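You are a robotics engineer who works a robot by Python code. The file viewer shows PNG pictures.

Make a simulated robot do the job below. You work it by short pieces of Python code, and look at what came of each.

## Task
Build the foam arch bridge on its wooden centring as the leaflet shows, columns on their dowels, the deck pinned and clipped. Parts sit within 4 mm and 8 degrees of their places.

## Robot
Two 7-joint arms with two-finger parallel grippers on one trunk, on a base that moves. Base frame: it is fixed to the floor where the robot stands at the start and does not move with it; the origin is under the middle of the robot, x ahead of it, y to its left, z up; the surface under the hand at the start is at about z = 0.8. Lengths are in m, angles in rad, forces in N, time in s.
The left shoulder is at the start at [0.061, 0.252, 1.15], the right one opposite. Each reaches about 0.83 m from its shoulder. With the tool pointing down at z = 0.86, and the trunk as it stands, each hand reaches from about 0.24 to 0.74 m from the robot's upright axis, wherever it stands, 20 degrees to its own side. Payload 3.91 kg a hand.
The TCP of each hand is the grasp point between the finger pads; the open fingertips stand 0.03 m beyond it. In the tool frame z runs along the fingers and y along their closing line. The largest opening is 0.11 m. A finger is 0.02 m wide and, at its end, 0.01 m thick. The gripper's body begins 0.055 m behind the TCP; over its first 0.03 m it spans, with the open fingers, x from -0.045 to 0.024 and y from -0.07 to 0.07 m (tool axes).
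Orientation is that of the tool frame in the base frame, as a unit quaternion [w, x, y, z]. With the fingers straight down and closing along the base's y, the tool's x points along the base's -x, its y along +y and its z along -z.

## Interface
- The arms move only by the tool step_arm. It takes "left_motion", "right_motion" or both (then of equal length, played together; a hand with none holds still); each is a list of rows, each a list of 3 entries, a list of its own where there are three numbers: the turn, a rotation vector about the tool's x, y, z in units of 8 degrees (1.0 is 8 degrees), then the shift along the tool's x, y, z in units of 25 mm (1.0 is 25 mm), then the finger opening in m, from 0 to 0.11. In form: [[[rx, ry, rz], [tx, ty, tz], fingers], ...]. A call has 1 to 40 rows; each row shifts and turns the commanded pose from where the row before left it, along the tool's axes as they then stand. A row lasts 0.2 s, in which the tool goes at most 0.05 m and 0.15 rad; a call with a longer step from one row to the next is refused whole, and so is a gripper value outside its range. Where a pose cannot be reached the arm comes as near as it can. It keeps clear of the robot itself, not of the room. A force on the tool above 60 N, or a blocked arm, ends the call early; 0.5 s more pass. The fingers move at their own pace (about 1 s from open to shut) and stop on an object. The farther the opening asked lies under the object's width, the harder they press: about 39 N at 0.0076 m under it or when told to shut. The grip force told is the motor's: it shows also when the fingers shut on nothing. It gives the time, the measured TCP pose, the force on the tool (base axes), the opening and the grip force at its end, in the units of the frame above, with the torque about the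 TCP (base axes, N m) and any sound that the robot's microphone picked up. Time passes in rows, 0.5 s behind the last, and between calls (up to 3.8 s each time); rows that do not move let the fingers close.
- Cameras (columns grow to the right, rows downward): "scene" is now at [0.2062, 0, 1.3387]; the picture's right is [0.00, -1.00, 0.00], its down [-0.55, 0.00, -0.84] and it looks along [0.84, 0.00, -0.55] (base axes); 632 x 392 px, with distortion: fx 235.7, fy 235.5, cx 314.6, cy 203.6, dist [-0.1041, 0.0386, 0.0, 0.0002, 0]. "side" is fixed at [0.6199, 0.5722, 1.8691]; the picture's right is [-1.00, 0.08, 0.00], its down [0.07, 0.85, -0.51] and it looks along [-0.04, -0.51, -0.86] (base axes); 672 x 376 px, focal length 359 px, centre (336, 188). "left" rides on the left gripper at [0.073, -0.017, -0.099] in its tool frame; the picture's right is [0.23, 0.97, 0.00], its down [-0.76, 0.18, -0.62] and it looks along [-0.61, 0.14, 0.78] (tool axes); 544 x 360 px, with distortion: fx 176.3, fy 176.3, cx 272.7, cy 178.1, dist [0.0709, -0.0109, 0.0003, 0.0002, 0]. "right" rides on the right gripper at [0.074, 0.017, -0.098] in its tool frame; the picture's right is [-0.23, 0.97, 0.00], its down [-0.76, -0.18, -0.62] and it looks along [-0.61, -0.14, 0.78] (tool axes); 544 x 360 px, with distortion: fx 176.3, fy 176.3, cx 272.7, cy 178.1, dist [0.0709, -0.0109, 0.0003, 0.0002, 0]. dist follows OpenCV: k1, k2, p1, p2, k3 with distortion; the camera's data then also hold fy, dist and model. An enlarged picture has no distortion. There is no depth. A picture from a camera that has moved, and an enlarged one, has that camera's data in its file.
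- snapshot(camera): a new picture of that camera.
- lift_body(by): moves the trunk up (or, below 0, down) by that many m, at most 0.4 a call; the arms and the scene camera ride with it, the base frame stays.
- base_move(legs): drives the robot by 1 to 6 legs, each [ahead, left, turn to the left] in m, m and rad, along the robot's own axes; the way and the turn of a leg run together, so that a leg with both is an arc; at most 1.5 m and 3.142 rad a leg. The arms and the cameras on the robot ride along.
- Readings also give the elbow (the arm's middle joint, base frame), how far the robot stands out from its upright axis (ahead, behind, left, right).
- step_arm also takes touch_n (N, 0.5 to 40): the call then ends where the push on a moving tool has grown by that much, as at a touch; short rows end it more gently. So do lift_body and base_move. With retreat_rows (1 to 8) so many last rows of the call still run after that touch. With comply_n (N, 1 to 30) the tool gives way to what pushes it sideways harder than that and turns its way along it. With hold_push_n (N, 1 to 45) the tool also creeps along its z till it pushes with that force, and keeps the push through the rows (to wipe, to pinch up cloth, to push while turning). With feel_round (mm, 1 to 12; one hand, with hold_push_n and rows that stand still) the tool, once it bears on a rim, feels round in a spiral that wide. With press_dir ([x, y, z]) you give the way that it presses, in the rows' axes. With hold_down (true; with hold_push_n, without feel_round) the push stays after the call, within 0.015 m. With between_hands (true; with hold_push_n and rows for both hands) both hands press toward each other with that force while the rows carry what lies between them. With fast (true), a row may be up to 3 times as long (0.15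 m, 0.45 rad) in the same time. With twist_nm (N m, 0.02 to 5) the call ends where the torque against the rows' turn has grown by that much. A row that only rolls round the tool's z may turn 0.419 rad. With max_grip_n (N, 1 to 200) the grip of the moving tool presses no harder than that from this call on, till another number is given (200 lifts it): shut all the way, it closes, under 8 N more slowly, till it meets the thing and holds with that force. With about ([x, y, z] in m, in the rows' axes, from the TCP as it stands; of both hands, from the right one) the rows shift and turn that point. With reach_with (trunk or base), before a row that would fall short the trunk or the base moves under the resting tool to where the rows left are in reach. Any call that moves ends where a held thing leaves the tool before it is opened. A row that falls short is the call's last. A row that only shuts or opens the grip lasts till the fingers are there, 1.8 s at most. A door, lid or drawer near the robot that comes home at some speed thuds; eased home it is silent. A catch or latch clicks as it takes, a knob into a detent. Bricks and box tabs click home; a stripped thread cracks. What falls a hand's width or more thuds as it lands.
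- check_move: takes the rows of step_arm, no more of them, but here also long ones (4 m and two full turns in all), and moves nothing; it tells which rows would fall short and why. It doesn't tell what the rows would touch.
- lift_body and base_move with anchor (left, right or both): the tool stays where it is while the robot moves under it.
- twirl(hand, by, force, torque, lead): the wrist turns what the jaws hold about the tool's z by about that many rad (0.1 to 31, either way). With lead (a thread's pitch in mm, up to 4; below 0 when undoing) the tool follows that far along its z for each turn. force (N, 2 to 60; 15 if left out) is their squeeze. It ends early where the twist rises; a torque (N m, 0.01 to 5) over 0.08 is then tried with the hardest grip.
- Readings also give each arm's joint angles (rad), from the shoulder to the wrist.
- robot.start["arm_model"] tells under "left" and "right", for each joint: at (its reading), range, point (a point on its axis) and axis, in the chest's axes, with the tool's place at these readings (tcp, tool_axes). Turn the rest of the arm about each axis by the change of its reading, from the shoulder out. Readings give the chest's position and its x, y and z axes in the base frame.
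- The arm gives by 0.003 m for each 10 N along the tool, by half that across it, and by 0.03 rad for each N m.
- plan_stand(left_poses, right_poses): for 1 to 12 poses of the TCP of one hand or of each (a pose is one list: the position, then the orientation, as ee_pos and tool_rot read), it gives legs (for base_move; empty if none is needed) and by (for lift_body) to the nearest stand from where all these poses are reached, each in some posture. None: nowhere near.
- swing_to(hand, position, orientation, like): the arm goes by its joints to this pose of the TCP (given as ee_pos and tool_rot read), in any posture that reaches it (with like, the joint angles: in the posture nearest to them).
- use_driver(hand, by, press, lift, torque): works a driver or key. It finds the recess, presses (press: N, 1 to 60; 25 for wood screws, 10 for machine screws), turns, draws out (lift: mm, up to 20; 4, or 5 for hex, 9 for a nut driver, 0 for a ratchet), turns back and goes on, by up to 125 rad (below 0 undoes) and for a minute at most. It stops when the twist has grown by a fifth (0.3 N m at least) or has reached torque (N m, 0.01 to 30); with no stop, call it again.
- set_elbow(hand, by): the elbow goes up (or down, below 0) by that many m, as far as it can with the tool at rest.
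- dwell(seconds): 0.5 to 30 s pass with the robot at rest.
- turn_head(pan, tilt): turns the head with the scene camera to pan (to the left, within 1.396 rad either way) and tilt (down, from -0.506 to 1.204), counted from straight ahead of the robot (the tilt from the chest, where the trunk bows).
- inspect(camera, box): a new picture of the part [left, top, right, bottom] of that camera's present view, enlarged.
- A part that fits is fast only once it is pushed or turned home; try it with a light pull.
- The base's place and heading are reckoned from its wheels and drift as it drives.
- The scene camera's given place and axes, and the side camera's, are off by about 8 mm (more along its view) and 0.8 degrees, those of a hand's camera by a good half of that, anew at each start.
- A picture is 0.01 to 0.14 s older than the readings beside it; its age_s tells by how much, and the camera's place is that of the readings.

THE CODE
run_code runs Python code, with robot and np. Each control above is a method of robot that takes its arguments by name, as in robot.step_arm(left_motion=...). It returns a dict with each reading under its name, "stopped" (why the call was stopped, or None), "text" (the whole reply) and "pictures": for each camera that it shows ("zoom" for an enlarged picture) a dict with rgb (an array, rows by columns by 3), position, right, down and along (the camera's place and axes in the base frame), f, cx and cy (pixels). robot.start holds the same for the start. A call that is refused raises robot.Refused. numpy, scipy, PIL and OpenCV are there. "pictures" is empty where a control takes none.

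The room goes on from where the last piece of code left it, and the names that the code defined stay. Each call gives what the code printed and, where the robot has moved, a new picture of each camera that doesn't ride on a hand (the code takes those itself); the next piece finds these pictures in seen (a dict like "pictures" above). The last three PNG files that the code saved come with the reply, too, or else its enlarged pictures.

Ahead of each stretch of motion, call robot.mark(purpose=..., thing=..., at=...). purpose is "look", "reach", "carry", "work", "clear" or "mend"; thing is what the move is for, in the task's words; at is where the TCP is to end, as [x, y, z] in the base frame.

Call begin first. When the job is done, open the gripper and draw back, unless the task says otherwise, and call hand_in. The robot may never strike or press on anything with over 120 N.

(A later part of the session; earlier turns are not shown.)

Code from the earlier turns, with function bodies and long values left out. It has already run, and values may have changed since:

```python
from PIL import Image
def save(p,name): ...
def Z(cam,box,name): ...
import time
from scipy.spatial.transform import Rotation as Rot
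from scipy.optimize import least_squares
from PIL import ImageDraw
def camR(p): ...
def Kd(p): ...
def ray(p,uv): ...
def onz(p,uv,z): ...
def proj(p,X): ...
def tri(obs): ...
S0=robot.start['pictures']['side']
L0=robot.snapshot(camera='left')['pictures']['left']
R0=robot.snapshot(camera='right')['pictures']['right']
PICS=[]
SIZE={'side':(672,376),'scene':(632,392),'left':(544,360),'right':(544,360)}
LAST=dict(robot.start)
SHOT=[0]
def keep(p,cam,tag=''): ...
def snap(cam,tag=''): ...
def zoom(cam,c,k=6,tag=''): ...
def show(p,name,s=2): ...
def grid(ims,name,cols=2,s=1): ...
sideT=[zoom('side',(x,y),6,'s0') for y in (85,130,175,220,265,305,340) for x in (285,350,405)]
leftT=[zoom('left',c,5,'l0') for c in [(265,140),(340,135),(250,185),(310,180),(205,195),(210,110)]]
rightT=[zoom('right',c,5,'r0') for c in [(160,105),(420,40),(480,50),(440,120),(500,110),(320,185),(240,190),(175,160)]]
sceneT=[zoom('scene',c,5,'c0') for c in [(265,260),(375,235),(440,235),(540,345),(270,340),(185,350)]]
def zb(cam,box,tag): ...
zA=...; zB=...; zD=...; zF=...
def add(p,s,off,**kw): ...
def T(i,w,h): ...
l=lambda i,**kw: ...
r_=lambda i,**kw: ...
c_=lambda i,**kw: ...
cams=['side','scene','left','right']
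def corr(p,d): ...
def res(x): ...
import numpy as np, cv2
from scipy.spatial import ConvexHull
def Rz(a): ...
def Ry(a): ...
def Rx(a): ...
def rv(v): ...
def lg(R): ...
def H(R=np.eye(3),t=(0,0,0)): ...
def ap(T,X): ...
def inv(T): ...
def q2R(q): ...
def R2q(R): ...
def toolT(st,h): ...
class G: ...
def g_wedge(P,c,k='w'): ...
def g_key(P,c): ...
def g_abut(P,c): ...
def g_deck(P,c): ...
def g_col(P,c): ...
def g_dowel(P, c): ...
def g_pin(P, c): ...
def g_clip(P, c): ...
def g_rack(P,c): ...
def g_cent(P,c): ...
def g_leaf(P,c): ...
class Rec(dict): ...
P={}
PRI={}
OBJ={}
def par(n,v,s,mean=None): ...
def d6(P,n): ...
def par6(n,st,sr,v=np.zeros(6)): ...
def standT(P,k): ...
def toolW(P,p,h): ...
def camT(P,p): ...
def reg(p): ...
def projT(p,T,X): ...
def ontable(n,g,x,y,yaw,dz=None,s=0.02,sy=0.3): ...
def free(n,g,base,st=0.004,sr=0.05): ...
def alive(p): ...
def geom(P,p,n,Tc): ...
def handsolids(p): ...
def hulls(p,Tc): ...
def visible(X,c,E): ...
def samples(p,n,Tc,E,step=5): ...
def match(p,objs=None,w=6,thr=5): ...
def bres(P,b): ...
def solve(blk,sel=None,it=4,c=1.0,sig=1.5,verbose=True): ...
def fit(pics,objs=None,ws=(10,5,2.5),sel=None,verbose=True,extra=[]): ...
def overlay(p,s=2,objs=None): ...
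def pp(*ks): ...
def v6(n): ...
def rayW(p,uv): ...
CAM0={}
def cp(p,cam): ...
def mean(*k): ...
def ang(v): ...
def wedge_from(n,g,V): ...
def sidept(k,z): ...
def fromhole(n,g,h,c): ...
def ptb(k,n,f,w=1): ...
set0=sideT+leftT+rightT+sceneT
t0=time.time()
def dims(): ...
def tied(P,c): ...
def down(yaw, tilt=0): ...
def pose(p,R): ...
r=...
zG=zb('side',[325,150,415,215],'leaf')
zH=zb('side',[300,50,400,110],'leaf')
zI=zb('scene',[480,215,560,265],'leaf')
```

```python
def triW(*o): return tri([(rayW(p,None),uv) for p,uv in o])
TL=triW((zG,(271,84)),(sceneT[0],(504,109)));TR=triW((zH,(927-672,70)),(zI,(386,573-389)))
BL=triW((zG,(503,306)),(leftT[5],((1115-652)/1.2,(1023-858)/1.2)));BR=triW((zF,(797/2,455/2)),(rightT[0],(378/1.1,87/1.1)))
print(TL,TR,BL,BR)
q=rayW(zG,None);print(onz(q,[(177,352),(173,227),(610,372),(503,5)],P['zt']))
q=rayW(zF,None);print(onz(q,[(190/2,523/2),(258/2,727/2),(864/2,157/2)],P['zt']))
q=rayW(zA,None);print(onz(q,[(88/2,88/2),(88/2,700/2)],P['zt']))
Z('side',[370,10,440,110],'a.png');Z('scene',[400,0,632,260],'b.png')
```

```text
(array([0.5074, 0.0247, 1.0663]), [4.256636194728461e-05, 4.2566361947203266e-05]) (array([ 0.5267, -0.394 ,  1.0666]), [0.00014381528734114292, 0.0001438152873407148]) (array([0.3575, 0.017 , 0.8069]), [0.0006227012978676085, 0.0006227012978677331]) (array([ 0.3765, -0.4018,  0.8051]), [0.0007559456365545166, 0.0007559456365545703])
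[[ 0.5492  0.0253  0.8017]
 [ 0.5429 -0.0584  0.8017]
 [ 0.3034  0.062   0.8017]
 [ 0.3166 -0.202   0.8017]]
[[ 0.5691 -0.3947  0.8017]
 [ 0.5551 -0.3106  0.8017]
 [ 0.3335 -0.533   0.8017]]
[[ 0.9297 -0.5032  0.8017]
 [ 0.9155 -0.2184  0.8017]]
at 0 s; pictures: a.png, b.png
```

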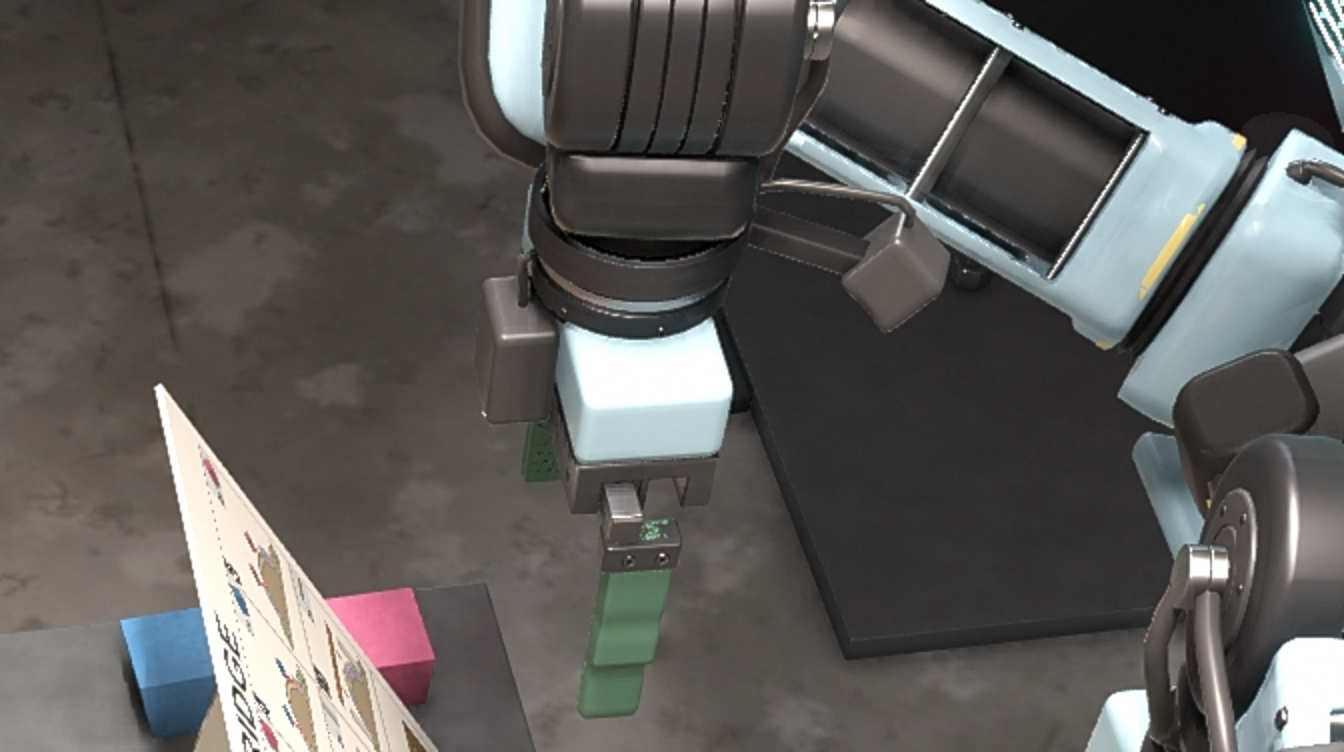

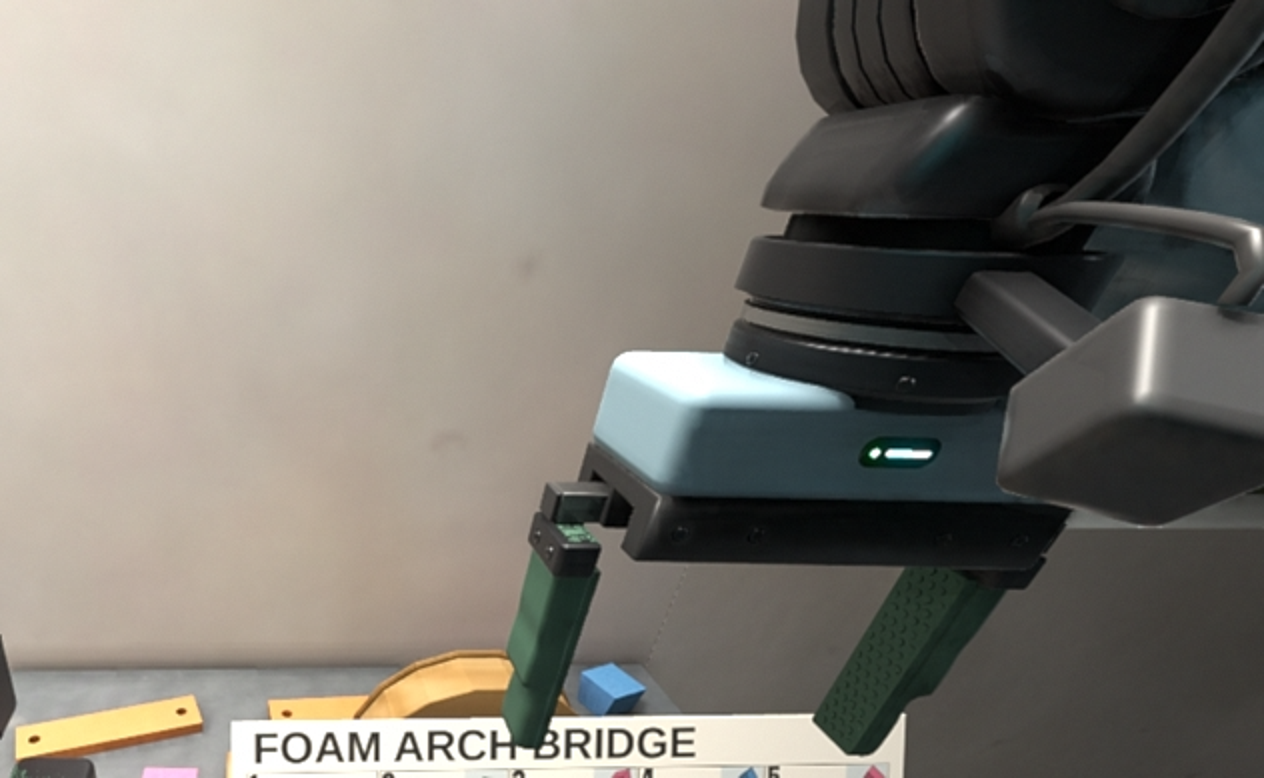

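```python
for k,v in dict(Fw=.419,Fd=.1501,Fh=.2647).items(): par(k,v,0)
par('leaf.x',.367,0);par('leaf.y',-.1921,0);par('leaf.a',np.radians(2.65),0)
lib2=r'''
AM=robot.start['arm_model']
def rod(a,t):
    K=np.array([[0,-a[2],a[1]],[a[2],0,-a[0]],[-a[1],a[0],0]]);return np.eye(3)+np.sin(t)*K+(1-np.cos(t))*K@K
ARM={}
for h in('left','right'):
    m=AM[h];ax=np.array(m['axis']);ax/=np.linalg.norm(ax,axis=1,keepdims=True)
    u,s,vt=np.linalg.svd(np.array(m['tool_axes']).T)
    ARM[h]=dict(q0=np.array(m['at']),lim=np.array(m['range']),pt=np.array(m['point']),ax=ax,T=H(u@vt,m['tcp']))
def fk(h,q,C):
    m=ARM[h];R=C[:3,:3].copy();t=C[:3,3].copy();pts=[];axs=[]
    for i in range(7):
        p=R@m['pt'][i]+t;pts.append(p);axs.append(R@m['ax'][i])
        R=R@rod(m['ax'][i],q[i]-m['q0'][i]);t=p-R@m['pt'][i]
    return H(R,t)@m['T'],np.array(pts),np.array(axs)
def chestT(st):
    u,s,vt=np.linalg.svd(np.array(st['chest axes']).T);return H(u@vt,st['chest position'])
def swivel(h,pts):
    # 0: elbow straight up, +90 deg: out to its own side, 180: down
    d=pts[5]-pts[1];d/=np.linalg.norm(d);up=np.array([0,0,1.])-d*d[2];up/=np.linalg.norm(up)
    side=np.cross(up,d)*(1 if h=='left' else -1);e=pts[3]-pts[1];return np.arctan2(e@side,e@up)
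def ik(h,T,C,q,sw=None,it=60,lim=True):
    q=np.array(q,float);L=ARM[h]['lim']
    for _ in range(it):
        F,pts,axs=fk(h,q,C);e=np.r_[T[:3,3]-F[:3,3],.3*cv2.Rodrigues(T[:3,:3]@F[:3,:3].T)[0].ravel()]
        J=np.r_[np.cross(axs,F[:3,3]-pts).T,.3*axs.T]
        if sw is not None:
            s0=swivel(h,pts);js=np.zeros(7)
            for i in range(4):
                p2=pts.copy()
                for k in(3,5):
                    if k>i: p2[k]=pts[k]+1e-5*np.cross(axs[i],pts[k]-pts[i])
                js[i]=(swivel(h,p2)-s0)/1e-5
            J=np.r_[J,[.1*js]];e=np.r_[e,.1*((sw-s0+np.pi)%(2*np.pi)-np.pi)]
        if np.abs(e).max()<1e-5: break
        dq=J.T@np.linalg.solve(J@J.T+1e-5*np.eye(len(e)),e);dq*=min(1,.4/np.abs(dq).max());q=q+dq
        if lim: q=np.clip(q,L[:,0],L[:,1])
        else: q[3]=np.clip(q[3],L[3,0],L[3,1])
    return q,float(np.abs(e).max())
def margin(h,q): L=ARM[h]['lim'];return np.minimum(q-L[:,0],L[:,1]-q)
_cl={}
def hullpts(V,sp=.006):
    V=np.array(V,float);hl=ConvexHull(V);out=[]
    for s in hl.simplices:
        a,b,c=V[s];n=int(max(np.linalg.norm(a-b),np.linalg.norm(a-c),np.linalg.norm(b-c))/sp)+1
        i,j=np.meshgrid(np.arange(n+1),np.arange(n+1));m=i+j<=n;out.append(a+np.outer(i[m]/n,b-a)+np.outer(j[m]/n,c-a))
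    X=np.concatenate(out);_,k=np.unique(np.round(X/(sp*.7)),axis=0,return_index=True);return np.r_[X[k],V]
def cloud(g):
    if g not in _cl:
        S=g(P,np.array([1.,0,1])).S
        if g is g_leaf: S=S+[[(x,y,z) for x in(0,.193) for y in(-.21,.21) for z in(0,.002)]]+[[(x,y+e,z) for x,z in[(0,0),(.183,0),(.115,.2)] for e in(-.002,.002)] for y in(-.126,.126)]
        _cl[g]=np.concatenate([hullpts(s,.01 if g is g_leaf else .006) for s in S])
    return _cl[g]
def world(skip=(),extra={}):
    W={n:ap(o['T'](P),cloud(o['g'])) for n,o in OBJ.items() if o['t1']>1e8 and n not in skip and not o.get('held')}
    for n,(g,T) in extra.items(): W[n]=ap(T,cloud(g))
    return W
def sdbox(X,lo,hi):
    c=(np.array(lo)+hi)/2;q=np.abs(X-c)-(np.array(hi)-lo)/2;return np.linalg.norm(np.maximum(q,0),axis=1)+np.minimum(q.max(1),0)
def sdcap(X,a,b,r):
    d=b-a;t=np.clip((X-a)@d/(d@d+1e-12),0,1);return np.linalg.norm(X-a-t[:,None]*d,axis=1)-r
def handboxes(h,o):
    cy=-.019 if h=='left' else .019;o=o/2
    B={'body':((-.025,-.07,-.10),(.025,.07,-.055)),'back':((-.046,-.035,-.11),(0,.035,-.062)),'cam':((.058,cy-.022,-.128),(.1,cy+.022,-.085))}
    for s in(-1,1):
        B['tip%d'%s]=((-.0105,min(s*o,s*(o+.0105)),-.005),(.0105,max(s*o,s*(o+.0105)),.03))
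        B['fin%d'%s]=((-.013,min(s*o,s*(o+.016)),-.056),(.013,max(s*o,s*(o+.016)),-.005))
    return B
def planes(X):
    # table top (inside its outline) and the wall
    inside=(X[:,0]>.30-.05*X[:,1]-.03)&(X[:,1]>-.56)
    return {'table':np.where(inside,X[:,2]-P['zt'],1),'wall':.905-.05*X[:,1]-X[:,0]}
def clear(h,T,o,W,pts=None,held=None,top=3):
    res=[];Ti=inv(T);B=handboxes(h,o);w=ap(T,[0,0,-.19])
    caps={'flange':(ap(T,[0,0,-.125]),ap(T,[0,0,-.15]),.042),'wrist':(w,w,.062)}
    if pts is not None: caps.update(fore=(w+(pts[3]-w)*.15,pts[3],.062),elbow=(pts[3],pts[3],.085),upper=(pts[3],pts[1],.065))
    for n,X in W.items():
        near=np.linalg.norm(X-ap(T,[0,0,-.06]),axis=1)<.2
        if near.any():
            Y=ap(Ti,X[near])
            for k,(lo,hi) in B.items(): res.append((sdbox(Y,lo,hi).min(),k,n))
            if held is not None: res.append(((Y@held[0][:,:3].T+held[0][:,3]).max(1).min(),'held',n))
        if X[:,2].max()>.9 or w[2]<1:
            for k,(a,b,r) in caps.items(): res.append((sdcap(X,a,b,r).min(),k,n))
    for k,(lo,hi) in B.items():
        V=ap(T,[(x,y,z) for x in(lo[0],hi[0]) for y in(lo[1],hi[1]) for z in(lo[2],hi[2])])
        for n,d in planes(V).items(): res.append((d.min(),k,n))
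    if held is not None:
        for n,d in planes(ap(T,held[1])).items(): res.append((d.min(),'held',n))
    for k,(a,b,r) in caps.items():
        for n,d in planes(np.array([a,b])).items(): res.append((d.min()-r,k,n))
    res.sort();out=[];seen_=set()
    for d,k,n in res:
        kk=(k[:3].replace('fin','tip'),n)
        if kk in seen_: continue
        seen_.add(kk);out.append((round(d*1000),k,n))
    return out[:top]
'''
open('lib2.py','w').write(lib2);exec(lib2)
C_0=chestT(robot.start)
for h in('left','right'):
    F,pts,_=fk(h,robot.start[h+'_joint angles'],C_0);print(F[:3,3],robot.start[h+'_ee_pos'],pts[3],np.degrees(swivel(h,pts)))
Tc=lambda:OBJ['cent']['T'](P)
W=world();Wl={k:W[k] for k in('leaf','cent')}
rad=np.radians
def evalpose(h,T,stand,dz=0,sws=(20,40,60,80,100),W=Wl):
    C=H(Rz(stand[2]),[stand[0],stand[1],dz])@C_0;out=[]
    for sw in sws:
        q,e=ik(h,T,C,ARM[h]['q0'],rad(sw),lim=False);F,pts,_=fk(h,q,C)
        if e>1e-3: out.append('%d:x'%sw);continue
        c=[x for x in clear(h,T,.06,W,pts,top=50) if x[1] in('fore','elbow','upper','wrist')][0]
        out.append('%d:%dmm q%s'%(sw,c[0],np.round(q,1).tolist()))
    return out
for stand in[(.2,-.25,0),(.15,-.25,rad(-15)),(.1,-.25,rad(-30))]:
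  for dz in(0,.08):
    print(stand,dz)
    for nm,T in[('Rend',H(down(rad(93)),[.711,-.387,.86])),('w2',H(down(rad(180)),[.587,.425,.87]))]:
        print('  ',nm,evalpose('left',T,stand,dz,(30,60,90)))
```

```text
[0.2813 0.1012 1.2036] [0.2818, 0.1008, 1.2029] [0.3163 0.3961 1.3084] 83.691464375128
[ 0.4027 -0.1545  1.1933] [0.4041, -0.1567, 1.1935] [ 0.3341 -0.4197  1.2417] 100.15328942510494
(0.2, -0.25, 0) 0
   Rend ['30:43mm q[2.2, -0.5, -2.5, 0.9, 2.5, -1.0, -0.5]', '60:14mm q[2.1, -0.3, -2.1, 0.9, 2.0, -1.2, -0.4]', '90:-25mm q[1.9, -0.3, -1.7, 0.9, 1.5, -1.4, -0.3]']
   w2 ['30:183mm q[2.9, 1.1, -3.4, 1.3, 2.4, -0.8, -0.5]', '60:187mm q[3.0, 1.4, -3.0, 1.3, 1.9, -1.1, -0.3]', '90:184mm q[6.9, 1.4, -6.5, 1.3, 1.5, -1.4, -0.2]']
(0.2, -0.25, 0) 0.08
   Rend ['30:51mm q[2.0, -0.5, -2.6, 0.7, 2.5, -1.0, -0.6]', '60:29mm q[1.9, -0.4, -2.2, 0.7, 2.0, -1.1, -0.5]', '90:-8mm q[1.7, -0.3, -1.8, 0.7, 1.5, -1.3, -0.4]']
   w2 ['30:196mm q[2.5, 1.1, -3.1, 1.2, 2.4, -0.8, -0.5]', '60:196mm q[2.1, 1.4, -2.2, 1.2, 1.8, -1.0, -0.3]', '90:196mm q[3.8, 1.8, -3.5, 1.2, 1.4, -1.3, -0.3]']
(0.15, -0.25, np.float64(-0.2617993877991494)) 0
   Rend ['30:69mm q[2.3, -0.2, -2.6, 1.1, 2.5, -0.9, -0.5]', '60:31mm q[2.1, 0.0, -2.1, 1.1, 1.9, -1.1, -0.3]', '90:-21mm q[1.9, 0.1, -1.6, 1.1, 1.5, -1.4, -0.2]']
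   w2 ['30:168mm q[3.5, 1.2, -4.0, 1.3, 2.4, -0.9, -0.5]', '60:174mm q[4.4, 1.4, -4.5, 1.3, 1.9, -1.1, -0.3]', '90:170mm q[5.6, 1.3, -5.3, 1.3, 1.5, -1.4, -0.3]']
(0.15, -0.25, np.float64(-0.2617993877991494)) 0.08
   Rend ['30:74mm q[2.1, -0.2, -2.6, 0.9, 2.5, -0.9, -0.5]', '60:57mm q[2.0, -0.0, -2.2, 0.9, 1.9, -1.1, -0.3]', '90:9mm q[1.7, 0.0, -1.7, 0.9, 1.4, -1.3, -0.3]']
   w2 ['30:196mm q[3.1, 1.4, -3.8, 1.1, 2.4, -0.8, -0.6]', '60:196mm q[5.2, 1.5, -5.4, 1.1, 1.8, -1.0, -0.4]', '90:196mm q[6.1, 1.2, -5.7, 1.1, 1.4, -1.3, -0.3]']
(0.1, -0.25, np.float64(-0.5235987755982988)) 0
   Rend ['30:81mm q[2.4, 0.2, -2.7, 1.3, 2.4, -0.8, -0.4]', '60:39mm q[2.2, 0.4, -2.2, 1.3, 1.9, -1.1, -0.2]', '90:-20mm q[1.8, 0.5, -1.6, 1.3, 1.5, -1.4, -0.2]']
   w2 ['30:152mm q[4.2, 1.2, -4.8, 1.1, 2.5, -1.0, -0.7]', '60:160mm q[4.9, 1.2, -5.0, 1.1, 2.0, -1.2, -0.5]', '90:154mm q[5.5, 1.1, -5.0, 1.1, 1.5, -1.4, -0.5]']
(0.1, -0.25, np.float64(-0.5235987755982988)) 0.08
   Rend ['30:88mm q[2.2, 0.1, -2.7, 1.1, 2.4, -0.8, -0.5]', '60:78mm q[2.0, 0.3, -2.2, 1.1, 1.8, -1.0, -0.3]', '90:21mm q[1.7, 0.4, -1.6, 1.1, 1.4, -1.3, -0.3]']
   w2 ['30:179mm q[4.6, 1.4, -5.3, 0.9, 2.5, -0.9, -0.7]', '60:183mm q[5.3, 1.2, -5.5, 0.9, 1.9, -1.1, -0.5]', '90:176mm q[5.7, 1.1, -5.4, 0.9, 1.4, -1.3, -0.5]']
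at 0 s; pictures: none, as the robot has not moved
```

```python
lib3=r'''
def Tc(): return OBJ['cent']['T'](P)
def oT(n): return OBJ[n]['T'](P)
def grasp(tip,side,lean=0):
    # tool pose in a part's frame: fingertip middle at tip, camera toward side*x, leaning toward the camera by lean
    R=down(0 if side>0 else np.pi,rad(lean));return H(R,np.array(tip,float)-R[:,2]*.03)
def seat_w(s,k):
    a=rad(10+20*(k-1));r=P['R']*np.cos(rad(10))
    return Tc()@H(Rz(0 if s>0 else np.pi))@H(Ry(np.pi/2-a),[r*np.cos(a),0,P['Pt']+P['Z0']+r*np.sin(a)])
def seat_a(s): return Tc()@H(Rz(0 if s>0 else np.pi))@H(t=[(P['R']+P['Ux1'])/2,0,P['Pt']])
FLIP=H(Rz(np.pi))
def heldhull(g,Tto):
    V=ap(Tto,np.concatenate([np.array(s) for s in g(P,np.array([1.,0,1])).S]));return ConvexHull(V).equations,V
'''
open('lib3.py','w').write(lib3);exec(lib3)
q=rayW(keep(L0,'left'),None);print('leg feet',onz(q,[(172,47),(325,80)],0))
def wtip(side,lean): return (-side*.008*np.sin(rad(lean)),0,.012+.008*abs(np.sin(rad(lean))))
PO=[]
G_=grasp((.008,0,.006),-1,-12)
PO+=[('left','g1',oT('g1')@G_),('left','g2',oT('g2')@G_),('left','aL',seat_a(1)@G_),('left','aR',seat_a(-1)@G_)]
def ww_(h,n,side,lean,s,k,camin=True):
    G=grasp(wtip(side,lean),side,lean);G2=grasp(wtip(-1 if camin else 1,lean),-1 if camin else 1,lean)
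    return [(h,n,oT(n)@G),(h,'s%+d_%d'%(s,k),seat_w(s,k)@G2)]
PO+=ww_('left','p2',1,25,1,1)+ww_('left','b2',1,0,1,2)+ww_('left','p3',1,0,1,3)+ww_('left','b3',-1,0,1,4)
PO+=ww_('right','p4',-1,25,-1,1)+ww_('right','b4',1,20,-1,2)+ww_('right','p1',-1,-20,-1,3)+ww_('right','b1',-1,-20,-1,4)
PO+=[('left','key',oT('key')@grasp((0,0,.02),1)),('left','sK',seat_w(1,5)@grasp((0,0,.02),1))]
eL=ap(Tc(),[.185,0,0]);eR=ap(Tc(),[-.185,0,0])
def V_(x,y,z,yaw): return H(down(rad(yaw)),[x,y,z])
PO+=[('left','w1',V_(.5906,.3704,.87,183)),('left','w2',V_(.5873,.4254,.87,183)),('left','wL',V_(*eL[:2],.885,110)),('left','wR',V_(*eR[:2],.885,-120)),('left','nR',V_(*eR[:2],1.11,180)),
 ('left','c1',V_(.3485,.195,.95,180)),('left','c2',V_(.481,.366,.95,180)),('left','d2',oT('d2')@grasp((0,0,.003),1)),('left','d1',oT('d1')@grasp((0,0,.003),1)),('right','d1',oT('d1')@grasp((0,0,.003),1))]
for h,n,T_ in PO:
    print(h,n,T_[:3,3],'cam yaw %.0f'%np.degrees(np.arctan2(T_[1,0],T_[0,0])),clear(h,T_,.066,world(skip=(n,)+(('g1','g2') if n[0]=='a' else ()))))
```

```text
leg feet [[ 0.3979 -0.4645  0.    ]
 [ 0.3441  0.4638  0.    ]]
left g1 [0.4826 0.2601 0.837 ] cam yaw -136 [(4, 'tip-1', 'table'), (7, 'body', 'c2'), (21, 'back', 'c2')]
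left g2 [0.3791 0.3972 0.837 ] cam yaw -158 [(4, 'tip-1', 'table'), (14, 'back', 'c2'), (15, 'body', 'c2')]
left aL [ 0.6919 -0.0232  0.8482] cam yaw -87 [(4, 'tip-1', 'cent'), (15, 'tip-1', 'table'), (30, 'cam', 'cent')]
left aR [ 0.7105 -0.3823  0.8482] cam yaw 93 [(4, 'tip-1', 'cent'), (15, 'tip-1', 'table'), (30, 'cam', 'cent')]
left p2 [0.6604 0.1073 0.8442] cam yaw 90 [(11, 'tip-1', 'table'), (30, 'cam', 'n1'), (34, 'fin-1', 'rack')]
left s+1_1 [ 0.6933 -0.0513  0.8798] cam yaw -87 [(8, 'tip1', 'cent'), (52, 'tip-1', 'table'), (54, 'tip-1', 'd1')]
left b2 [ 0.6067 -0.2158  0.8437] cam yaw -173 [(12, 'tip-1', 'table'), (17, 'back', 'cent'), (24, 'flange', 'cent')]
left s+1_2 [ 0.6942 -0.0686  0.9211] cam yaw -87 [(9, 'tip-1', 'cent'), (90, 'tip-1', 'd1'), (93, 'body', 'cent')]
left p3 [0.5168 0.0947 0.8437] cam yaw -163 [(6, 'cam', 'leaf'), (12, 'tip-1', 'table'), (12, 'wrist', 'leaf')]
left s+1_3 [ 0.696  -0.1032  0.9624] cam yaw -87 [(9, 'tip-1', 'cent'), (93, 'body', 'cent'), (100, 'back', 'cent')]
left b3 [0.4124 0.1129 0.8437] cam yaw -26 [(12, 'tip-1', 'table'), (20, 'body', 'leaf'), (27, 'back', 'c1')]
left s+1_4 [ 0.6985 -0.1498  0.9893] cam yaw -87 [(9, 'tip-1', 'cent'), (93, 'body', 'cent'), (100, 'back', 'cent')]
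right p4 [ 0.4074 -0.4739  0.8442] cam yaw -84 [(11, 'tip-1', 'table'), (29, 'fin-1', 'b4'), (48, 'body', 'b4')]
right s-1_1 [ 0.7091 -0.3542  0.8798] cam yaw 93 [(9, 'tip1', 'cent'), (52, 'tip-1', 'table'), (57, 'body', 'b1')]
right b4 [ 0.5189 -0.4625  0.8446] cam yaw 7 [(11, 'tip-1', 'table'), (26, 'tip-1', 'leaf'), (29, 'wrist', 'leaf')]
right s-1_2 [ 0.708  -0.3339  0.9281] cam yaw 93 [(8, 'tip-1', 'cent'), (87, 'body', 'cent'), (92, 'tip1', 'p1')]
right p1 [ 0.8418 -0.3212  0.8446] cam yaw 0 [(11, 'tip-1', 'table'), (14, 'cam', 'wall'), (20, 'fin1', 'b1')]
right s-1_3 [ 0.7067 -0.3086  0.9583] cam yaw 93 [(8, 'tip1', 'cent'), (87, 'body', 'cent'), (94, 'back', 'cent')]
right b1 [ 0.8363 -0.4207  0.8446] cam yaw 23 [(11, 'tip-1', 'table'), (15, 'cam', 'wall'), (27, 'tip-1', 'p1')]
right s-1_4 [ 0.7043 -0.2631  0.9876] cam yaw 93 [(8, 'tip-1', 'cent'), (87, 'body', 'cent'), (94, 'back', 'cent')]
left key [0.3459 0.2912 0.8517] cam yaw 98 [(20, 'tip-1', 'table'), (28, 'back', 'c1'), (33, 'flange', 'c1')]
left sK [ 0.7012 -0.2027  1.0067] cam yaw 93 [(16, 'tip-1', 'cent'), (101, 'body', 'cent'), (108, 'back', 'cent')]
left w1 [0.5906 0.3704 0.87  ] cam yaw -177 [(-10, 'cam', 'c2'), (1, 'tip-1', 'n2'), (6, 'tip1', 'w2')]
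left w2 [0.5873 0.4254 0.87  ] cam yaw -177 [(-4, 'cam', 'c2'), (6, 'tip-1', 'w1'), (13, 'tip-1', 'rack')]
left wL [ 0.6916 -0.018   0.885 ] cam yaw 110 [(36, 'tip1', 'cent'), (48, 'back', 'cent'), (52, 'tip1', 'd1')]
left wR [ 0.7108 -0.3875  0.885 ] cam yaw -120 [(35, 'tip1', 'cent'), (43, 'body', 'cent'), (49, 'back', 'cent')]
left nR [ 0.7108 -0.3875  1.11  ] cam yaw 180 [(152, 'wrist', 'wall'), (166, 'back', 'wall'), (172, 'flange', 'wall')]
left c1 [0.3485 0.195  0.95  ] cam yaw 180 [(71, 'tip1', 'key'), (88, 'tip-1', 'b3'), (108, 'tip1', 'g1')]
left c2 [0.481 0.366 0.95 ] cam yaw 180 [(91, 'tip-1', 'g1'), (102, 'tip1', 'g2'), (109, 'tip-1', 'n2')]
left d2 [0.7727 0.1805 0.8347] cam yaw 108 [(3, 'tip-1', 'table'), (49, 'body', 'wall'), (53, 'fin-1', 'p2')]
left d1 [ 0.8066 -0.1041  0.8347] cam yaw 96 [(3, 'tip-1', 'table'), (10, 'body', 'cent'), (17, 'tip-1', 'cent')]
right d1 [ 0.8066 -0.1041  0.8347] cam yaw 96 [(3, 'tip-1', 'table'), (10, 'body', 'cent'), (17, 'tip-1', 'cent')]
at 0 s; pictures: none, as the robot has not moved
```

```python
def elbowpos(h,S,w,sw):
    d=w-S;L=np.linalg.norm(d);d=d/L
    if L>.636 or L<.215: return None
    a=(.334**2-.309**2+L*L)/(2*L);r=np.sqrt(.334**2-a*a)
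    up=np.array([0,0,1.])-d*d[2];up/=np.linalg.norm(up);side=np.cross(up,d)*(1 if h=='left' else -1)
    return S+a*d+r*(np.cos(sw)*up+np.sin(sw)*side)
LF=W['leaf'][W['leaf'][:,2]>.9]
def score(stand,sh,verbose=True):
    for h,n,T_ in PO:
        S=Rz(stand[2])@np.array([sh[0],.252*(1 if h=='left' else -1),sh[1]])+[stand[0],stand[1],0];w=ap(T_,[0,0,-.19]);o=[]
        for sw in(20,40,60,80,100,120):
            e=elbowpos(h,S,w,rad(sw))
            if e is None: break
            o.append(min(99,int(1000*min(sdcap(LF,w+(e-w)*.15,e,.062).min(),sdcap(LF,e,e,.085).min(),sdcap(LF,e,S,.065).min()))))
        yield '%-5s %-6s L%.2f %-26s'%(h,n,np.linalg.norm(w-S),' '.join('%3d'%v for v in o))
cols=[list(score(*a)) for a in[((.24,-.27,0),(.061,1.15)),((.2,-.27,0),(.04,1.25)),((.24,-.27,0),(.05,1.21))]]
for r in zip(*cols): print(r[0],'|',r[1][13:],'|',r[2][13:])
# probe how the trunk's height changes the reach
for z in(1.0,1.3,1.6,1.8):
    print(z,{k:v for k,v in robot.plan_stand(left_poses=[pose([1.2,.252,z],down(np.pi,np.pi/2))]).items() if k in('legs','by')})
```

```text
left  g1     L0.39  99  99  99  99  99  99    | L0.47  99  99  99  99  99  99    | L0.42  99  99  99  99  99  99   
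left  g2     L0.46  99  99  99  99  99  99    | L0.52  99  99  99  99  99  99    | L0.49  99  99  99  99  99  99   
left  aL     L0.41  92  86  79  72  67  62    | L0.50  86  78  67  54  39  24    | L0.44  97  90  81  70  58  47   
left  aR     L0.59  61  45  20  -8 -40 -61    | L0.66                            | L0.61  56  52  34  10 -16 -42   
left  p2     L0.44  99  99  99  99  99  99    | L0.52  99  99  99  99  99  99    | L0.47  99  99  99  99  99  99   
left  s+1_1  L0.43  99  99  99  99  99  86    | L0.53  87  90  89  86  81  69    | L0.47  99  99  99  99  99  87   
left  b2     L0.38  21  26  28   7 -29 -38    | L0.47  17  19  18  11 -25 -53    | L0.41  22  26  28  26  -8 -25   
left  s+1_2  L0.42  99  99  99  99  99  86    | L0.52  93  93  91  85  77  65    | L0.46  99  99  99  99  92  82   
left  p3     L0.27  24  33  40  42  39  32    | L0.37  22  31  37  39  37  30    | L0.31  25  34  40  41  38  30   
left  s+1_3  L0.39  99  99  99  88  73  58    | L0.47  99  99  99  83  61  34    | L0.41  99  99  99  90  71  49   
left  b3     L0.21                            | L0.31  76  86  93  95  92  84    | L0.25  79  89  94  94  89  80   
left  s+1_4  L0.40  99  99  99  83  49  16    | L0.47  99  99  99  99  70  21    | L0.41  99  99  99  99  79  36   
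right p4     L0.18                            | L0.29  99  99  99  99  99  99    | L0.23  99  99  99  99  99  99   
right s-1_1  L0.45  99  99  99  99  99  99    | L0.54  99  99  99  99  99  99    | L0.48  99  99  99  99  99  99   
right b4     L0.32  30  41  50  55  57  54    | L0.42  27  36  43  47  48  45    | L0.35  31  41  48  53  54  50   
right s-1_2  L0.43  99  99  99  99  99  99    | L0.51  99  99  99  99  99  99    | L0.45  99  99  99  99  99  99   
right p1     L0.53  99  99  99  99  99  93    | L0.62  69  67  61  50  37  20    | L0.56  99  99  99  99  93  79   
right s-1_3  L0.43  99  99  99  99  99  99    | L0.52  99  99  99  99  99  99    | L0.46  99  99  99  99  99  99   
right b1     L0.50  99  99  99  99  99  99    | L0.59  99  99  99  99  99  99    | L0.53  99  99  99  99  99  99   
right s-1_4  L0.43  99  99  99  99  99  99    | L0.50  99  99  99  99  99  81    | L0.45  99  99  99  99  99  95   
left  key    L0.33  99  99  99  99  99  99    | L0.39  99  99  99  99  99  99    | L0.36  99  99  99  99  99  99   
left  sK     L0.44  99  99  99  61  13 -39    | L0.50  99  99  99  99  52 -15    | L0.45  99  99  99  99  50  -8   
left  w1     L0.49  99  99  99  99  99  99    | L0.56  99  99  99  99  99  99    | L0.51  99  99  99  99  99  99   
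left  w2     L0.54  99  99  99  99  99  99    | L0.59  99  99  99  99  99  99    | L0.55  99  99  99  99  99  99   
left  wL     L0.40  99  97  86  72  58  49    | L0.48  99  95  80  61  37  11    | L0.42  99  99  90  73  52  33   
left  wR     L0.56  91  72  44  10 -26 -63    | L0.62  62  61  46  22  -4 -29    | L0.58  92  96  77  44   7 -32   
left  nR     L0.57  99  99  99  81  52  23    | L0.60  99  99  99  99  99  71    | L0.57  99  99  99  99  92  58   
left  c1     L0.22  99  99  99  99  99  99    | L0.26  99  99  99  99  99  99    | L0.23  99  99  99  99  99  99   
left  c2     L0.42  99  99  99  99  99  99    | L0.47  99  99  99  99  99  99    | L0.43  99  99  99  99  99  99   
left  d2     L0.53  95  99  99  96  88  70    | L0.61  99  99  99  91  76  56    | L0.55  99  99  99  99  99  83   
left  d1     L0.53  77  60  36   9 -12 -28    | L0.62  74  60  37   9 -22 -52    | L0.56  99  91  65  34   1 -29   
right d1     L0.67                            | L0.74                            | L0.69                           
1.0 {'legs': None, 'by': None}
1.3 {'legs': None, 'by': None}
1.6 {'legs': None, 'by': None}
1.8 {'legs': None, 'by': None}
at 0 s; pictures: scene, side
```

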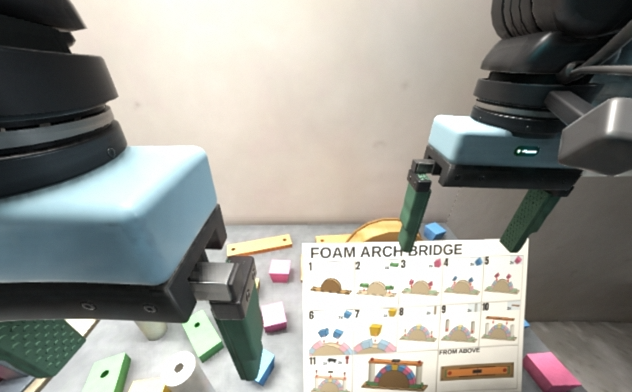

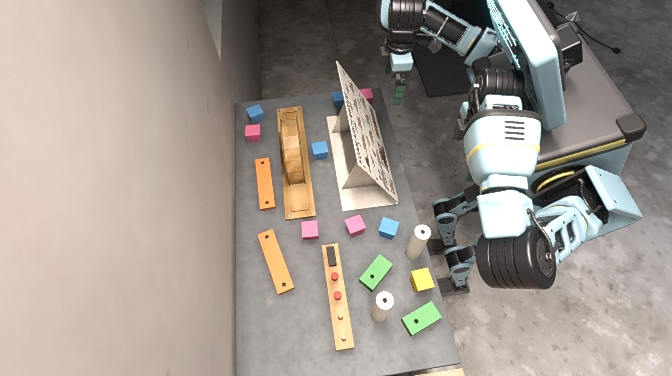

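```python
def ps(**k):
    r=robot.plan_stand(**k);return r['legs'],r['by']
for x in(.7,.75,.8,.85,.9,.95,1.0):
    print(x,ps(left_poses=[pose([x,.252,.85],down(np.pi))],right_poses=[pose([x,-.252,.85],down(np.pi))]))
pz=lambda h,*ns:[pose(T_[:3,3],T_[:3,:3]) for hh,n,T_ in PO if hh==h and n in ns]
print(ps(left_poses=pz('left','aR')))
print(ps(left_poses=pz('left','aR','w2')))
print(ps(left_poses=pz('left','d1')))
print(ps(right_poses=pz('right','p1','b1')))
print(ps(right_poses=pz('right','p1','b1','p4','b4'),left_poses=pz('left','p2','b2','p3','b3','key','sK')))
for z in(1.9,1.95,2.0,2.05): print(z,ps(left_poses=[pose([.2,.252,z],np.eye(3))]))
```

```text
0.7 ([[0.15, 0.0, 0.0]], 0.0)
0.75 ([[0.225, 0.0, 0.0]], 0.0)
0.8 ([[0.225, -0.075, 0.0]], -0.1)
0.85 ([[0.225, -0.075, 0.0]], -0.1)
0.9 ([[0.225, -0.075, 0.0]], -0.1)
0.95 (None, None)
1.0 (None, None)
([[0.15, -0.15, 0.0], [0.0, 0.0, -1.047]], 0.0)
([[0.15, -0.225, 0.0], [0.0, 0.0, -0.524]], -0.1)
([[0.225, -0.15, 0.0], [0.0, 0.0, -0.262]], 0.0)
([[0.225, -0.15, 0.0]], 0.0)
([[0.225, -0.15, 0.0]], 0.1)
1.9 ([], 0.1)
1.95 ([[0.075, 0.0, 0.0]], 0.1)
2.0 ([[0.15, 0.0, 0.0]], 0.1)
2.05 ([[0.15, 0.0, 0.0]], 0.1)
at 0 s; pictures: scene, side
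```

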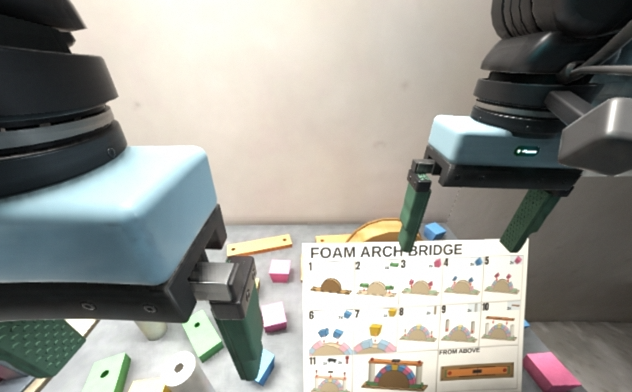

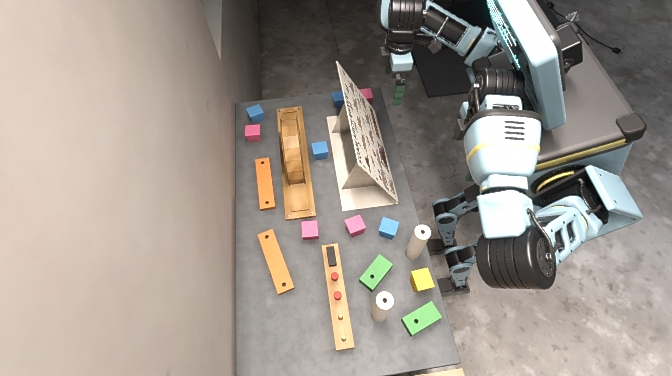

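```python
zJ=zb('side',[370,0,660,170],'robot');zK=zb('side',[400,130,672,330],'robot')
qJ=rayW(zJ,None);qK=rayW(zK,None)
def f(x):
    xf,xb,w,z=x
    return (proj(qJ,ap(C_0,[(xb,w,z),(xf,-w,z),(xb,-w,z)]))-np.array([(1190,535),(520,280),(915,115)])/2).ravel()
s=least_squares(f,[.1,-.1,.15,.08]);print(s.x,s.fun)
print('feet',onz(qK,np.array([(585,612),(482,625),(535,460),(425,470)])/2,0.01))
def ony(q,uv,y):
    v=ray(q,uv);o=q['position'];return o+v*((y-o[1])/v[:,1])[:,None]
for y in(.14,.17):print('left knee',ony(qK,np.array([(553,527)])/2,y),'right knee',ony(qK,np.array([(497,340)])/2,-y+.09))
im=Image.fromarray(zK['rgb']).resize((1344,752),Image.BICUBIC);d=ImageDraw.Draw(im)
for z in np.arange(0,-.45,-.05):
    for x in(s.x[0]+.025,s.x[1]-.025):
        u=proj(qK,ap(C_0,[(x,s.x[2]+.025,z)]))[0]*2;d.ellipse([u[0]-3,u[1]-3,u[0]+3,u[1]+3],fill='red');d.text((u[0]+5,u[1]),'%.2f'%z,fill='yellow')
im.save('a.png')
# arm shapes against the model
im=Image.fromarray(S0['rgb']).resize((2016,1128),Image.BICUBIC);d=ImageDraw.Draw(im);qS=rayW(keep(S0,'side'),None)
for h in('left','right'):
    F,pts,_=fk(h,robot.start[h+'_joint angles'],C_0)
    for X,r in[(pts[5],.062),(pts[3],.085)]+[(pts[5]+(pts[3]-pts[5])*t,.062) for t in(.3,.5,.7)]+[(pts[1]+(pts[3]-pts[1])*t,.065) for t in(.3,.6)]:
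        u=proj(qS,X)[0]*3;rr=3*359*r/((X-qS['position'])@qS['along']);d.ellipse([u[0]-rr,u[1]-rr,u[0]+rr,u[1]+rr],outline='red')
im.crop((1050,0,2016,950)).save('b.png')
```

```text
[ 0.0873 -0.1203  0.1481  0.1257] [ 1.7356 -1.1857 -0.5047 -1.2604 -1.6383  2.606 ]
feet [[-0.1041  0.1531  0.01  ]
 [ 0.0397  0.157   0.01  ]
 [-0.0943 -0.0669  0.01  ]
 [ 0.0672 -0.0672  0.01  ]]
left knee [[0.0479 0.14   0.3797]] right knee [[ 0.09   -0.05    0.4798]]
left knee [[0.0873 0.17   0.4831]] right knee [[ 0.0646 -0.08    0.4128]]
at 0 s; pictures: a.png, b.png
```

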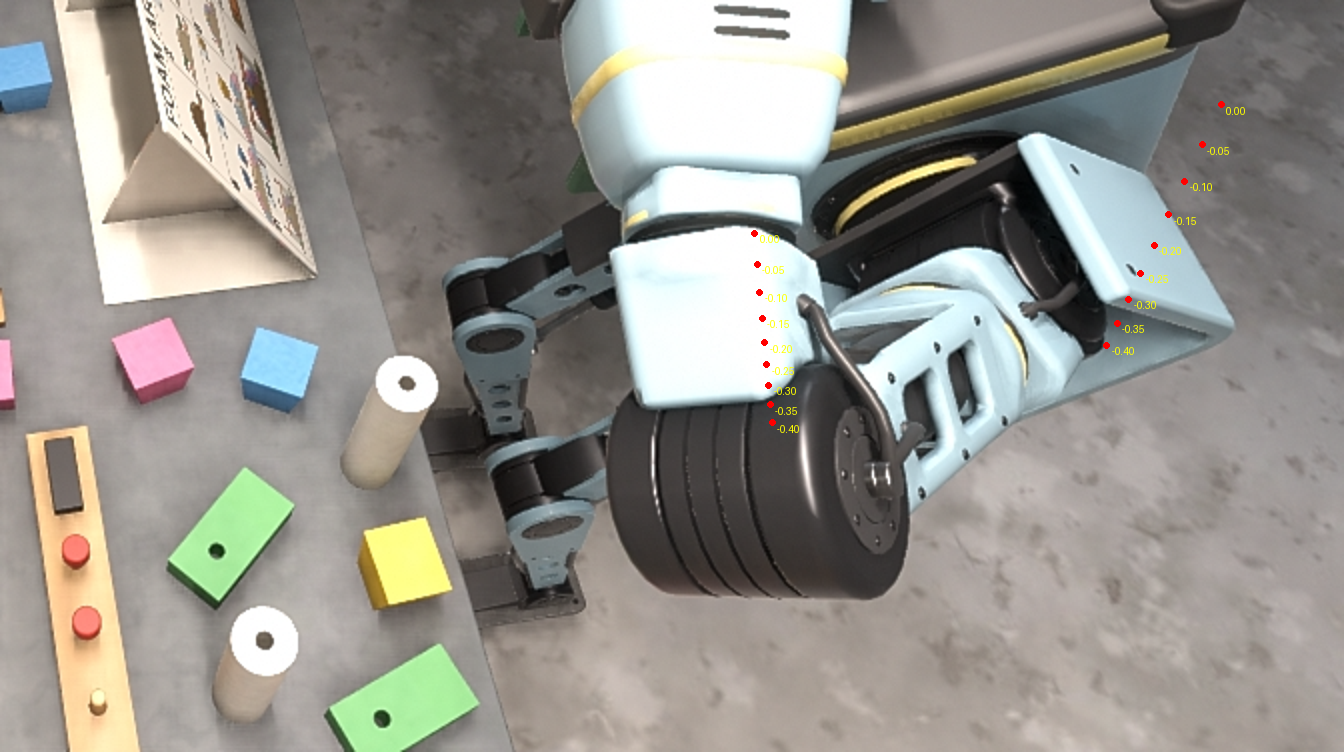

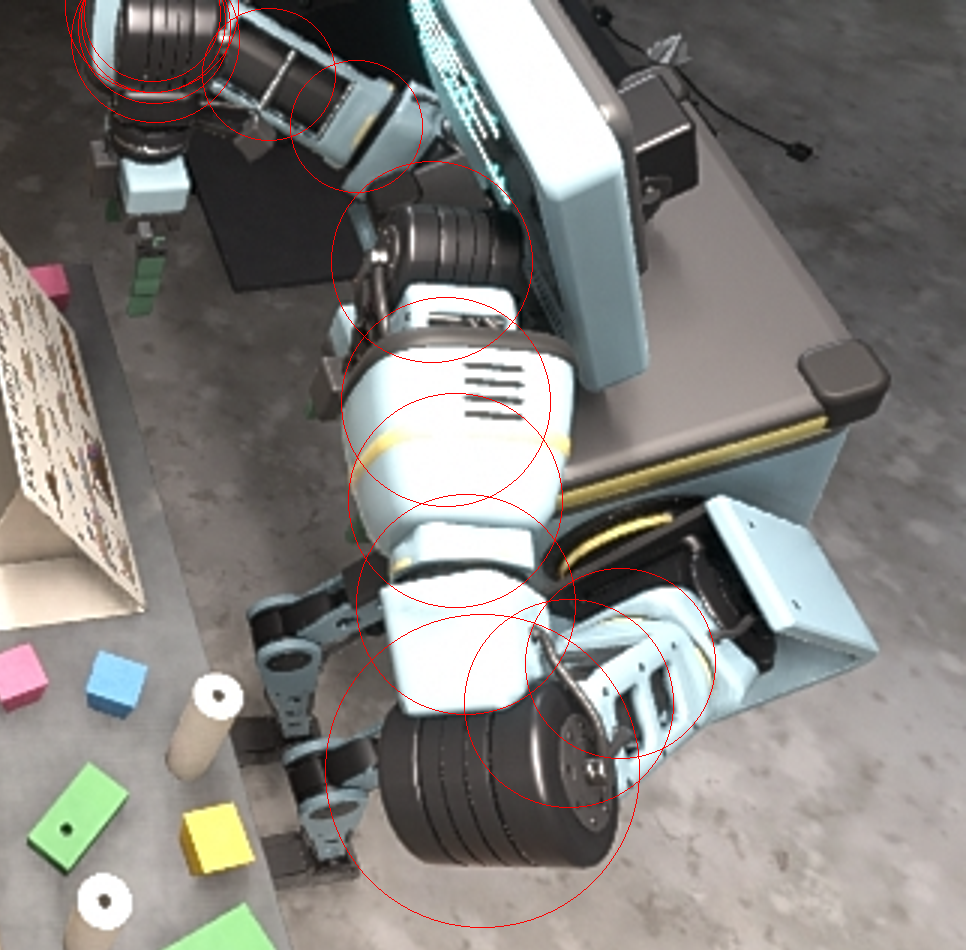

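```python
def upd(r):
    global LAST
    LAST=dict(r);SHOT[0]+=1;HIST.append({k:v for k,v in r.items() if k not in('pictures',)})
    return r
HIST=[]
robot.mark(purpose='reach',thing='green abutment block',at=[0.379,0.397,0.84])
r=upd(robot.lift_body(by=0.08));print(r['text'])
for h in('left','right'):
    p=snap(h,'lifted');print(h,(inv(toolT(LAST,h))@H(camR(p),p['position']))[:3,3],lg(CAM0[h][:3,:3].T@toolT(LAST,h)[:3,:3].T@camR(p)))
    F,pts,_=fk(h,LAST[h+'_joint angles'],chestT(LAST));print(F[:3,3],pts[1],np.degrees(swivel(h,pts)))
```

```text
t: 1.6
left_ee_pos: [0.2839, 0.1005, 1.2818]
left_tool_rot: [0.0, 0.0, 1.0, 0.0]
left_ft_force: [0.0, 0.2, 0.1]
left_moment: [-0.01, 0.01, 0.01]
left_opening: 0.1101
left_grip_force: 0.1
left_joint angles: [2.189, 0.508, -1.182, 2.065, 2.169, -1.876, 1.721]
left_elbow: [0.3016, 0.3922, 1.3639]
right_ee_pos: [0.4045, -0.1549, 1.271]
right_tool_rot: [-0.002, -0.001, 1.0, 0.0]
right_ft_force: [1.1, 1.2, 0.4]
right_moment: [0.01, 0.0, -0.04]
right_opening: 0.11
right_grip_force: 0.1
right_joint angles: [2.058, 0.581, -1.206, 1.768, -1.225, 2.011, -1.836]
right_elbow: [0.3051, -0.4115, 1.3184]
trunk travel left (down, up): [-0.492, 0.022]
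robot x, y, heading: [0.0022, 0.002, -0.001]
stands out: [0.451, 0.28, 0.46, 0.485]
chest position: [0.0063, -0.0008, 1.2415]
chest axes: [[0.9737, 0.0, -0.2276], [0.0, 1.0, 0.0], [0.2276, 0.0, 0.9737]]
head pan, tilt: [0.0, 0.578]
left [ 0.0739 -0.016  -0.0968] [ 0.0011 -0.0024 -0.0004]
[0.2847 0.1003 1.2816] [0.0258 0.2512 1.2369] 91.36256177306107
right [ 0.0742  0.0167 -0.0982] [ 0.0003 -0.0009  0.0003]
[ 0.4054 -0.1553  1.2716] [ 0.0258 -0.2528  1.2369] 100.51929547437031
at 2 s; pictures: scene, side
```

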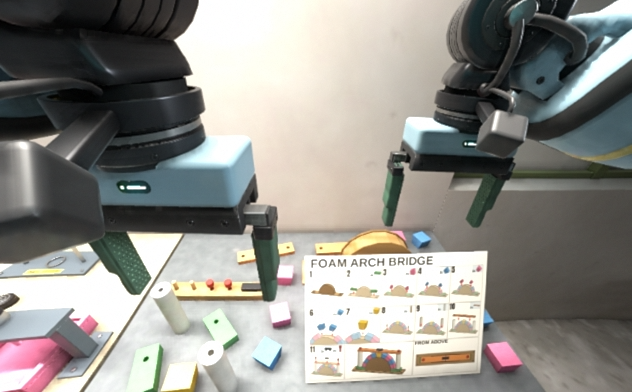

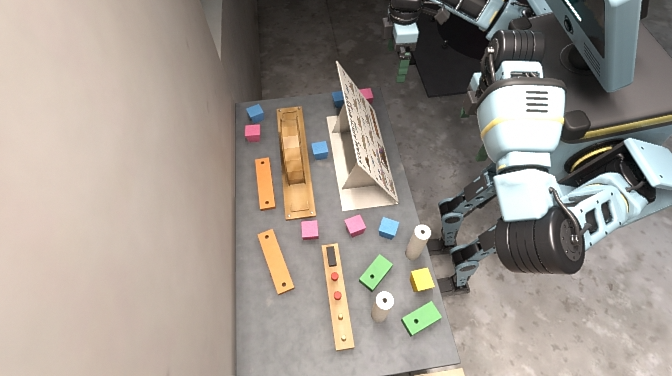

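```python
CAMN={}
for h,t in(('left',[.0733,-.0169,-.0987]),('right',[.0740,.0172,-.0980])):
    Rs=[(inv(toolT(p['st'],h))@H(camR(p),p['position']))[:3,:3] for p in PICS if p['cam']==h and p['tag'] in('lifted',)]+[CAM0[h][:3,:3]]
    CAMN[h]=H(Rot.from_matrix(Rs).mean().as_matrix(),t)
CAM0.update(CAMN)
TOOL={0:{h:H(camR(p),p['position'])@inv(CAM0[h]) for h,p in(('left',L0),('right',R0))}}
WIDE={}
def grab():
    TOOL[SHOT[0]]={};WIDE[SHOT[0]]={}
    for h in('left','right'):
        p=snap(h,'wide');WIDE[SHOT[0]][h]=p;TOOL[SHOT[0]][h]=H(camR(p),p['position'])@inv(CAM0[h])
def upd(r):
    global LAST
    LAST=dict(r);SHOT[0]+=1;HIST.append({k:v for k,v in r.items() if k not in('pictures',)});grab()
    return r
def toolW(P,p,h): return standT(P,p['stand'])@TOOL[p['shot']][h]@d6(P,'sh%d%s'%(p['shot'],h))
grab()
def look(cam,pts,k=4,tag=''):
    # enlarged pictures round points of the room
    p=snap(cam,'wide') if cam in('side','scene') else WIDE[SHOT[0]][cam]
    reg(p);T=camT(P,p);out=[];W_,H_=SIZE[cam];ks=k if isinstance(k,(list,tuple)) else [k]*len(pts)
    for X,k in zip(pts,ks):
        X=oT(X)[:3,3]+[0,0,.02] if isinstance(X,str) else np.array(X,float)
        u=projT(p,T,X[None])[0]
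        if (X-T[:3,3])@T[:3,2]>0 and -5<u[0]<W_+5 and -5<u[1]<H_+5: out.append(zoom(cam,u,k,tag))
    return out
set1=look('scene',['g2','g1','b3','p2','w1','n1','d2','d1','b1','p4',[.7,-.2,.94]],5)+look('left',['g2','g1','b3','p2','n2','p4'],5)+look('right',['p4','b3','g1','n1',[.7,-.05,.85],[.7,-.38,.85]],5)
fit(set1,ws=(10,5),sel=lambda k:k.startswith('sh1'))
B1=fit(set0+set1,ws=(2.5,1.5))
for c in cams:print(c,v6(c))
for k in('sh0left','sh0right','sh0scene','sh1left','sh1right','sh1scene'):print(k,v6(k)*1000)
dims();Z('side',[420,20,672,300],'a.png');grid([overlay(p,1) for p in set1[:8]],'b.png',2)
```

```text
n 10955 par 18 med 0.339 <1px 0.741
n 11004 par 18 med 0.283 <1px 0.786
n 26338 par 177 med 0.158 <1px 0.93
n 25995 par 177 med 0.149 <1px 0.975
side [ 0.0028 -0.0025  0.0027 -0.001   0.0008  0.013 ]
scene [-0.0054 -0.0011  0.0064  0.0099  0.0014 -0.0184]
left [ 0.0052 -0.0018 -0.0012  0.0093 -0.0038  0.0012]
right [-0.0048  0.0043  0.0024 -0.0065 -0.0076 -0.0087]
sh0left [-0.0582  0.0486  0.1726  0.7591 -0.2683  1.1015]
sh0right [-0.1546  0.1033 -0.8524  0.6592  0.5764 -0.1979]
sh0scene [-0.0713 -0.2898 -0.1021  0.1093  0.0915 -0.617 ]
sh1left [ 0.1055  0.0188 -0.1698 -0.5434  0.5859 -0.9271]
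sh1right [ 0.0997 -0.1881  0.8404 -0.2003 -0.691   0.0801]
sh1scene [-0.0793  0.258   0.2809  0.3797 -0.0203 -0.2927]
zt=0.8040(0.0020)  wb=0.0393(0.0001)  wt=0.0531(0.0001)  wh=0.0388(0.0001)  ww=0.0496(0.0000)  kb=0.0371(0.0002)  kt=0.0575(0.0001)  kh=0.0506(0.0001)
al=0.0992(0.0001)  aw=0.0497(0.0000)  ah=0.0291(0.0001)  ax=0.0198(0.0001)  ar=0.0064(0.0000)
dl=0.2033(0.0001)  dw=0.0498(0.0001)  dh=0.0153(0.0001)  dx1=0.0822(0.0001)  dx2=-0.0823(0.0001)  dr1=0.0065(0.0001)  dr2=0.0065(0.0001)
ch=0.1637(0.0001)  cr=0.0220(0.0000)  chr=0.0062(0.0000)  wr=0.0059(0.0001)  wr2=0.0056(0.0001)  wtop=0.0563(0.0002)  pr=0.0109(0.0001)  pr2=0.0109(0.0000)  pc=0.0005(0.0025)  ph=0.0157(0.0049)  psr=0.0060(0.0001)  ptop=0.0586(0.0025)
ll=0.0588(0.0001)  lw=0.0226(0.0001)  lh=0.0139(0.0001)  rl=0.2993(0.0001)  rw=0.0498(0.0000)  rh=0.0254(0.0001)
Pl=0.4880(0.0002)  Pw=0.0992(0.0001)  Pt=0.0110(0.0001)  Z0=0.0308(0.0001)  R=0.1144(0.0001)  Rl=0.1179(0.0001)  Cw=0.0503(0.0001)  Cw2=0.0591(0.0001)
Ux0=0.1898(0.0003)  Ux1=0.2155(0.0001)  Ux2=0.2210(0.0001)  Uy1=0.0260(0.0001)  Uy2=0.0295(0.0001)  Uh=0.0058(0.0001)  Fw=0.4190(0.0003)  Fd=0.1501(0.0001)  Fh=0.2647(0.0003)
at 2 s; pictures: a.png, b.png
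```

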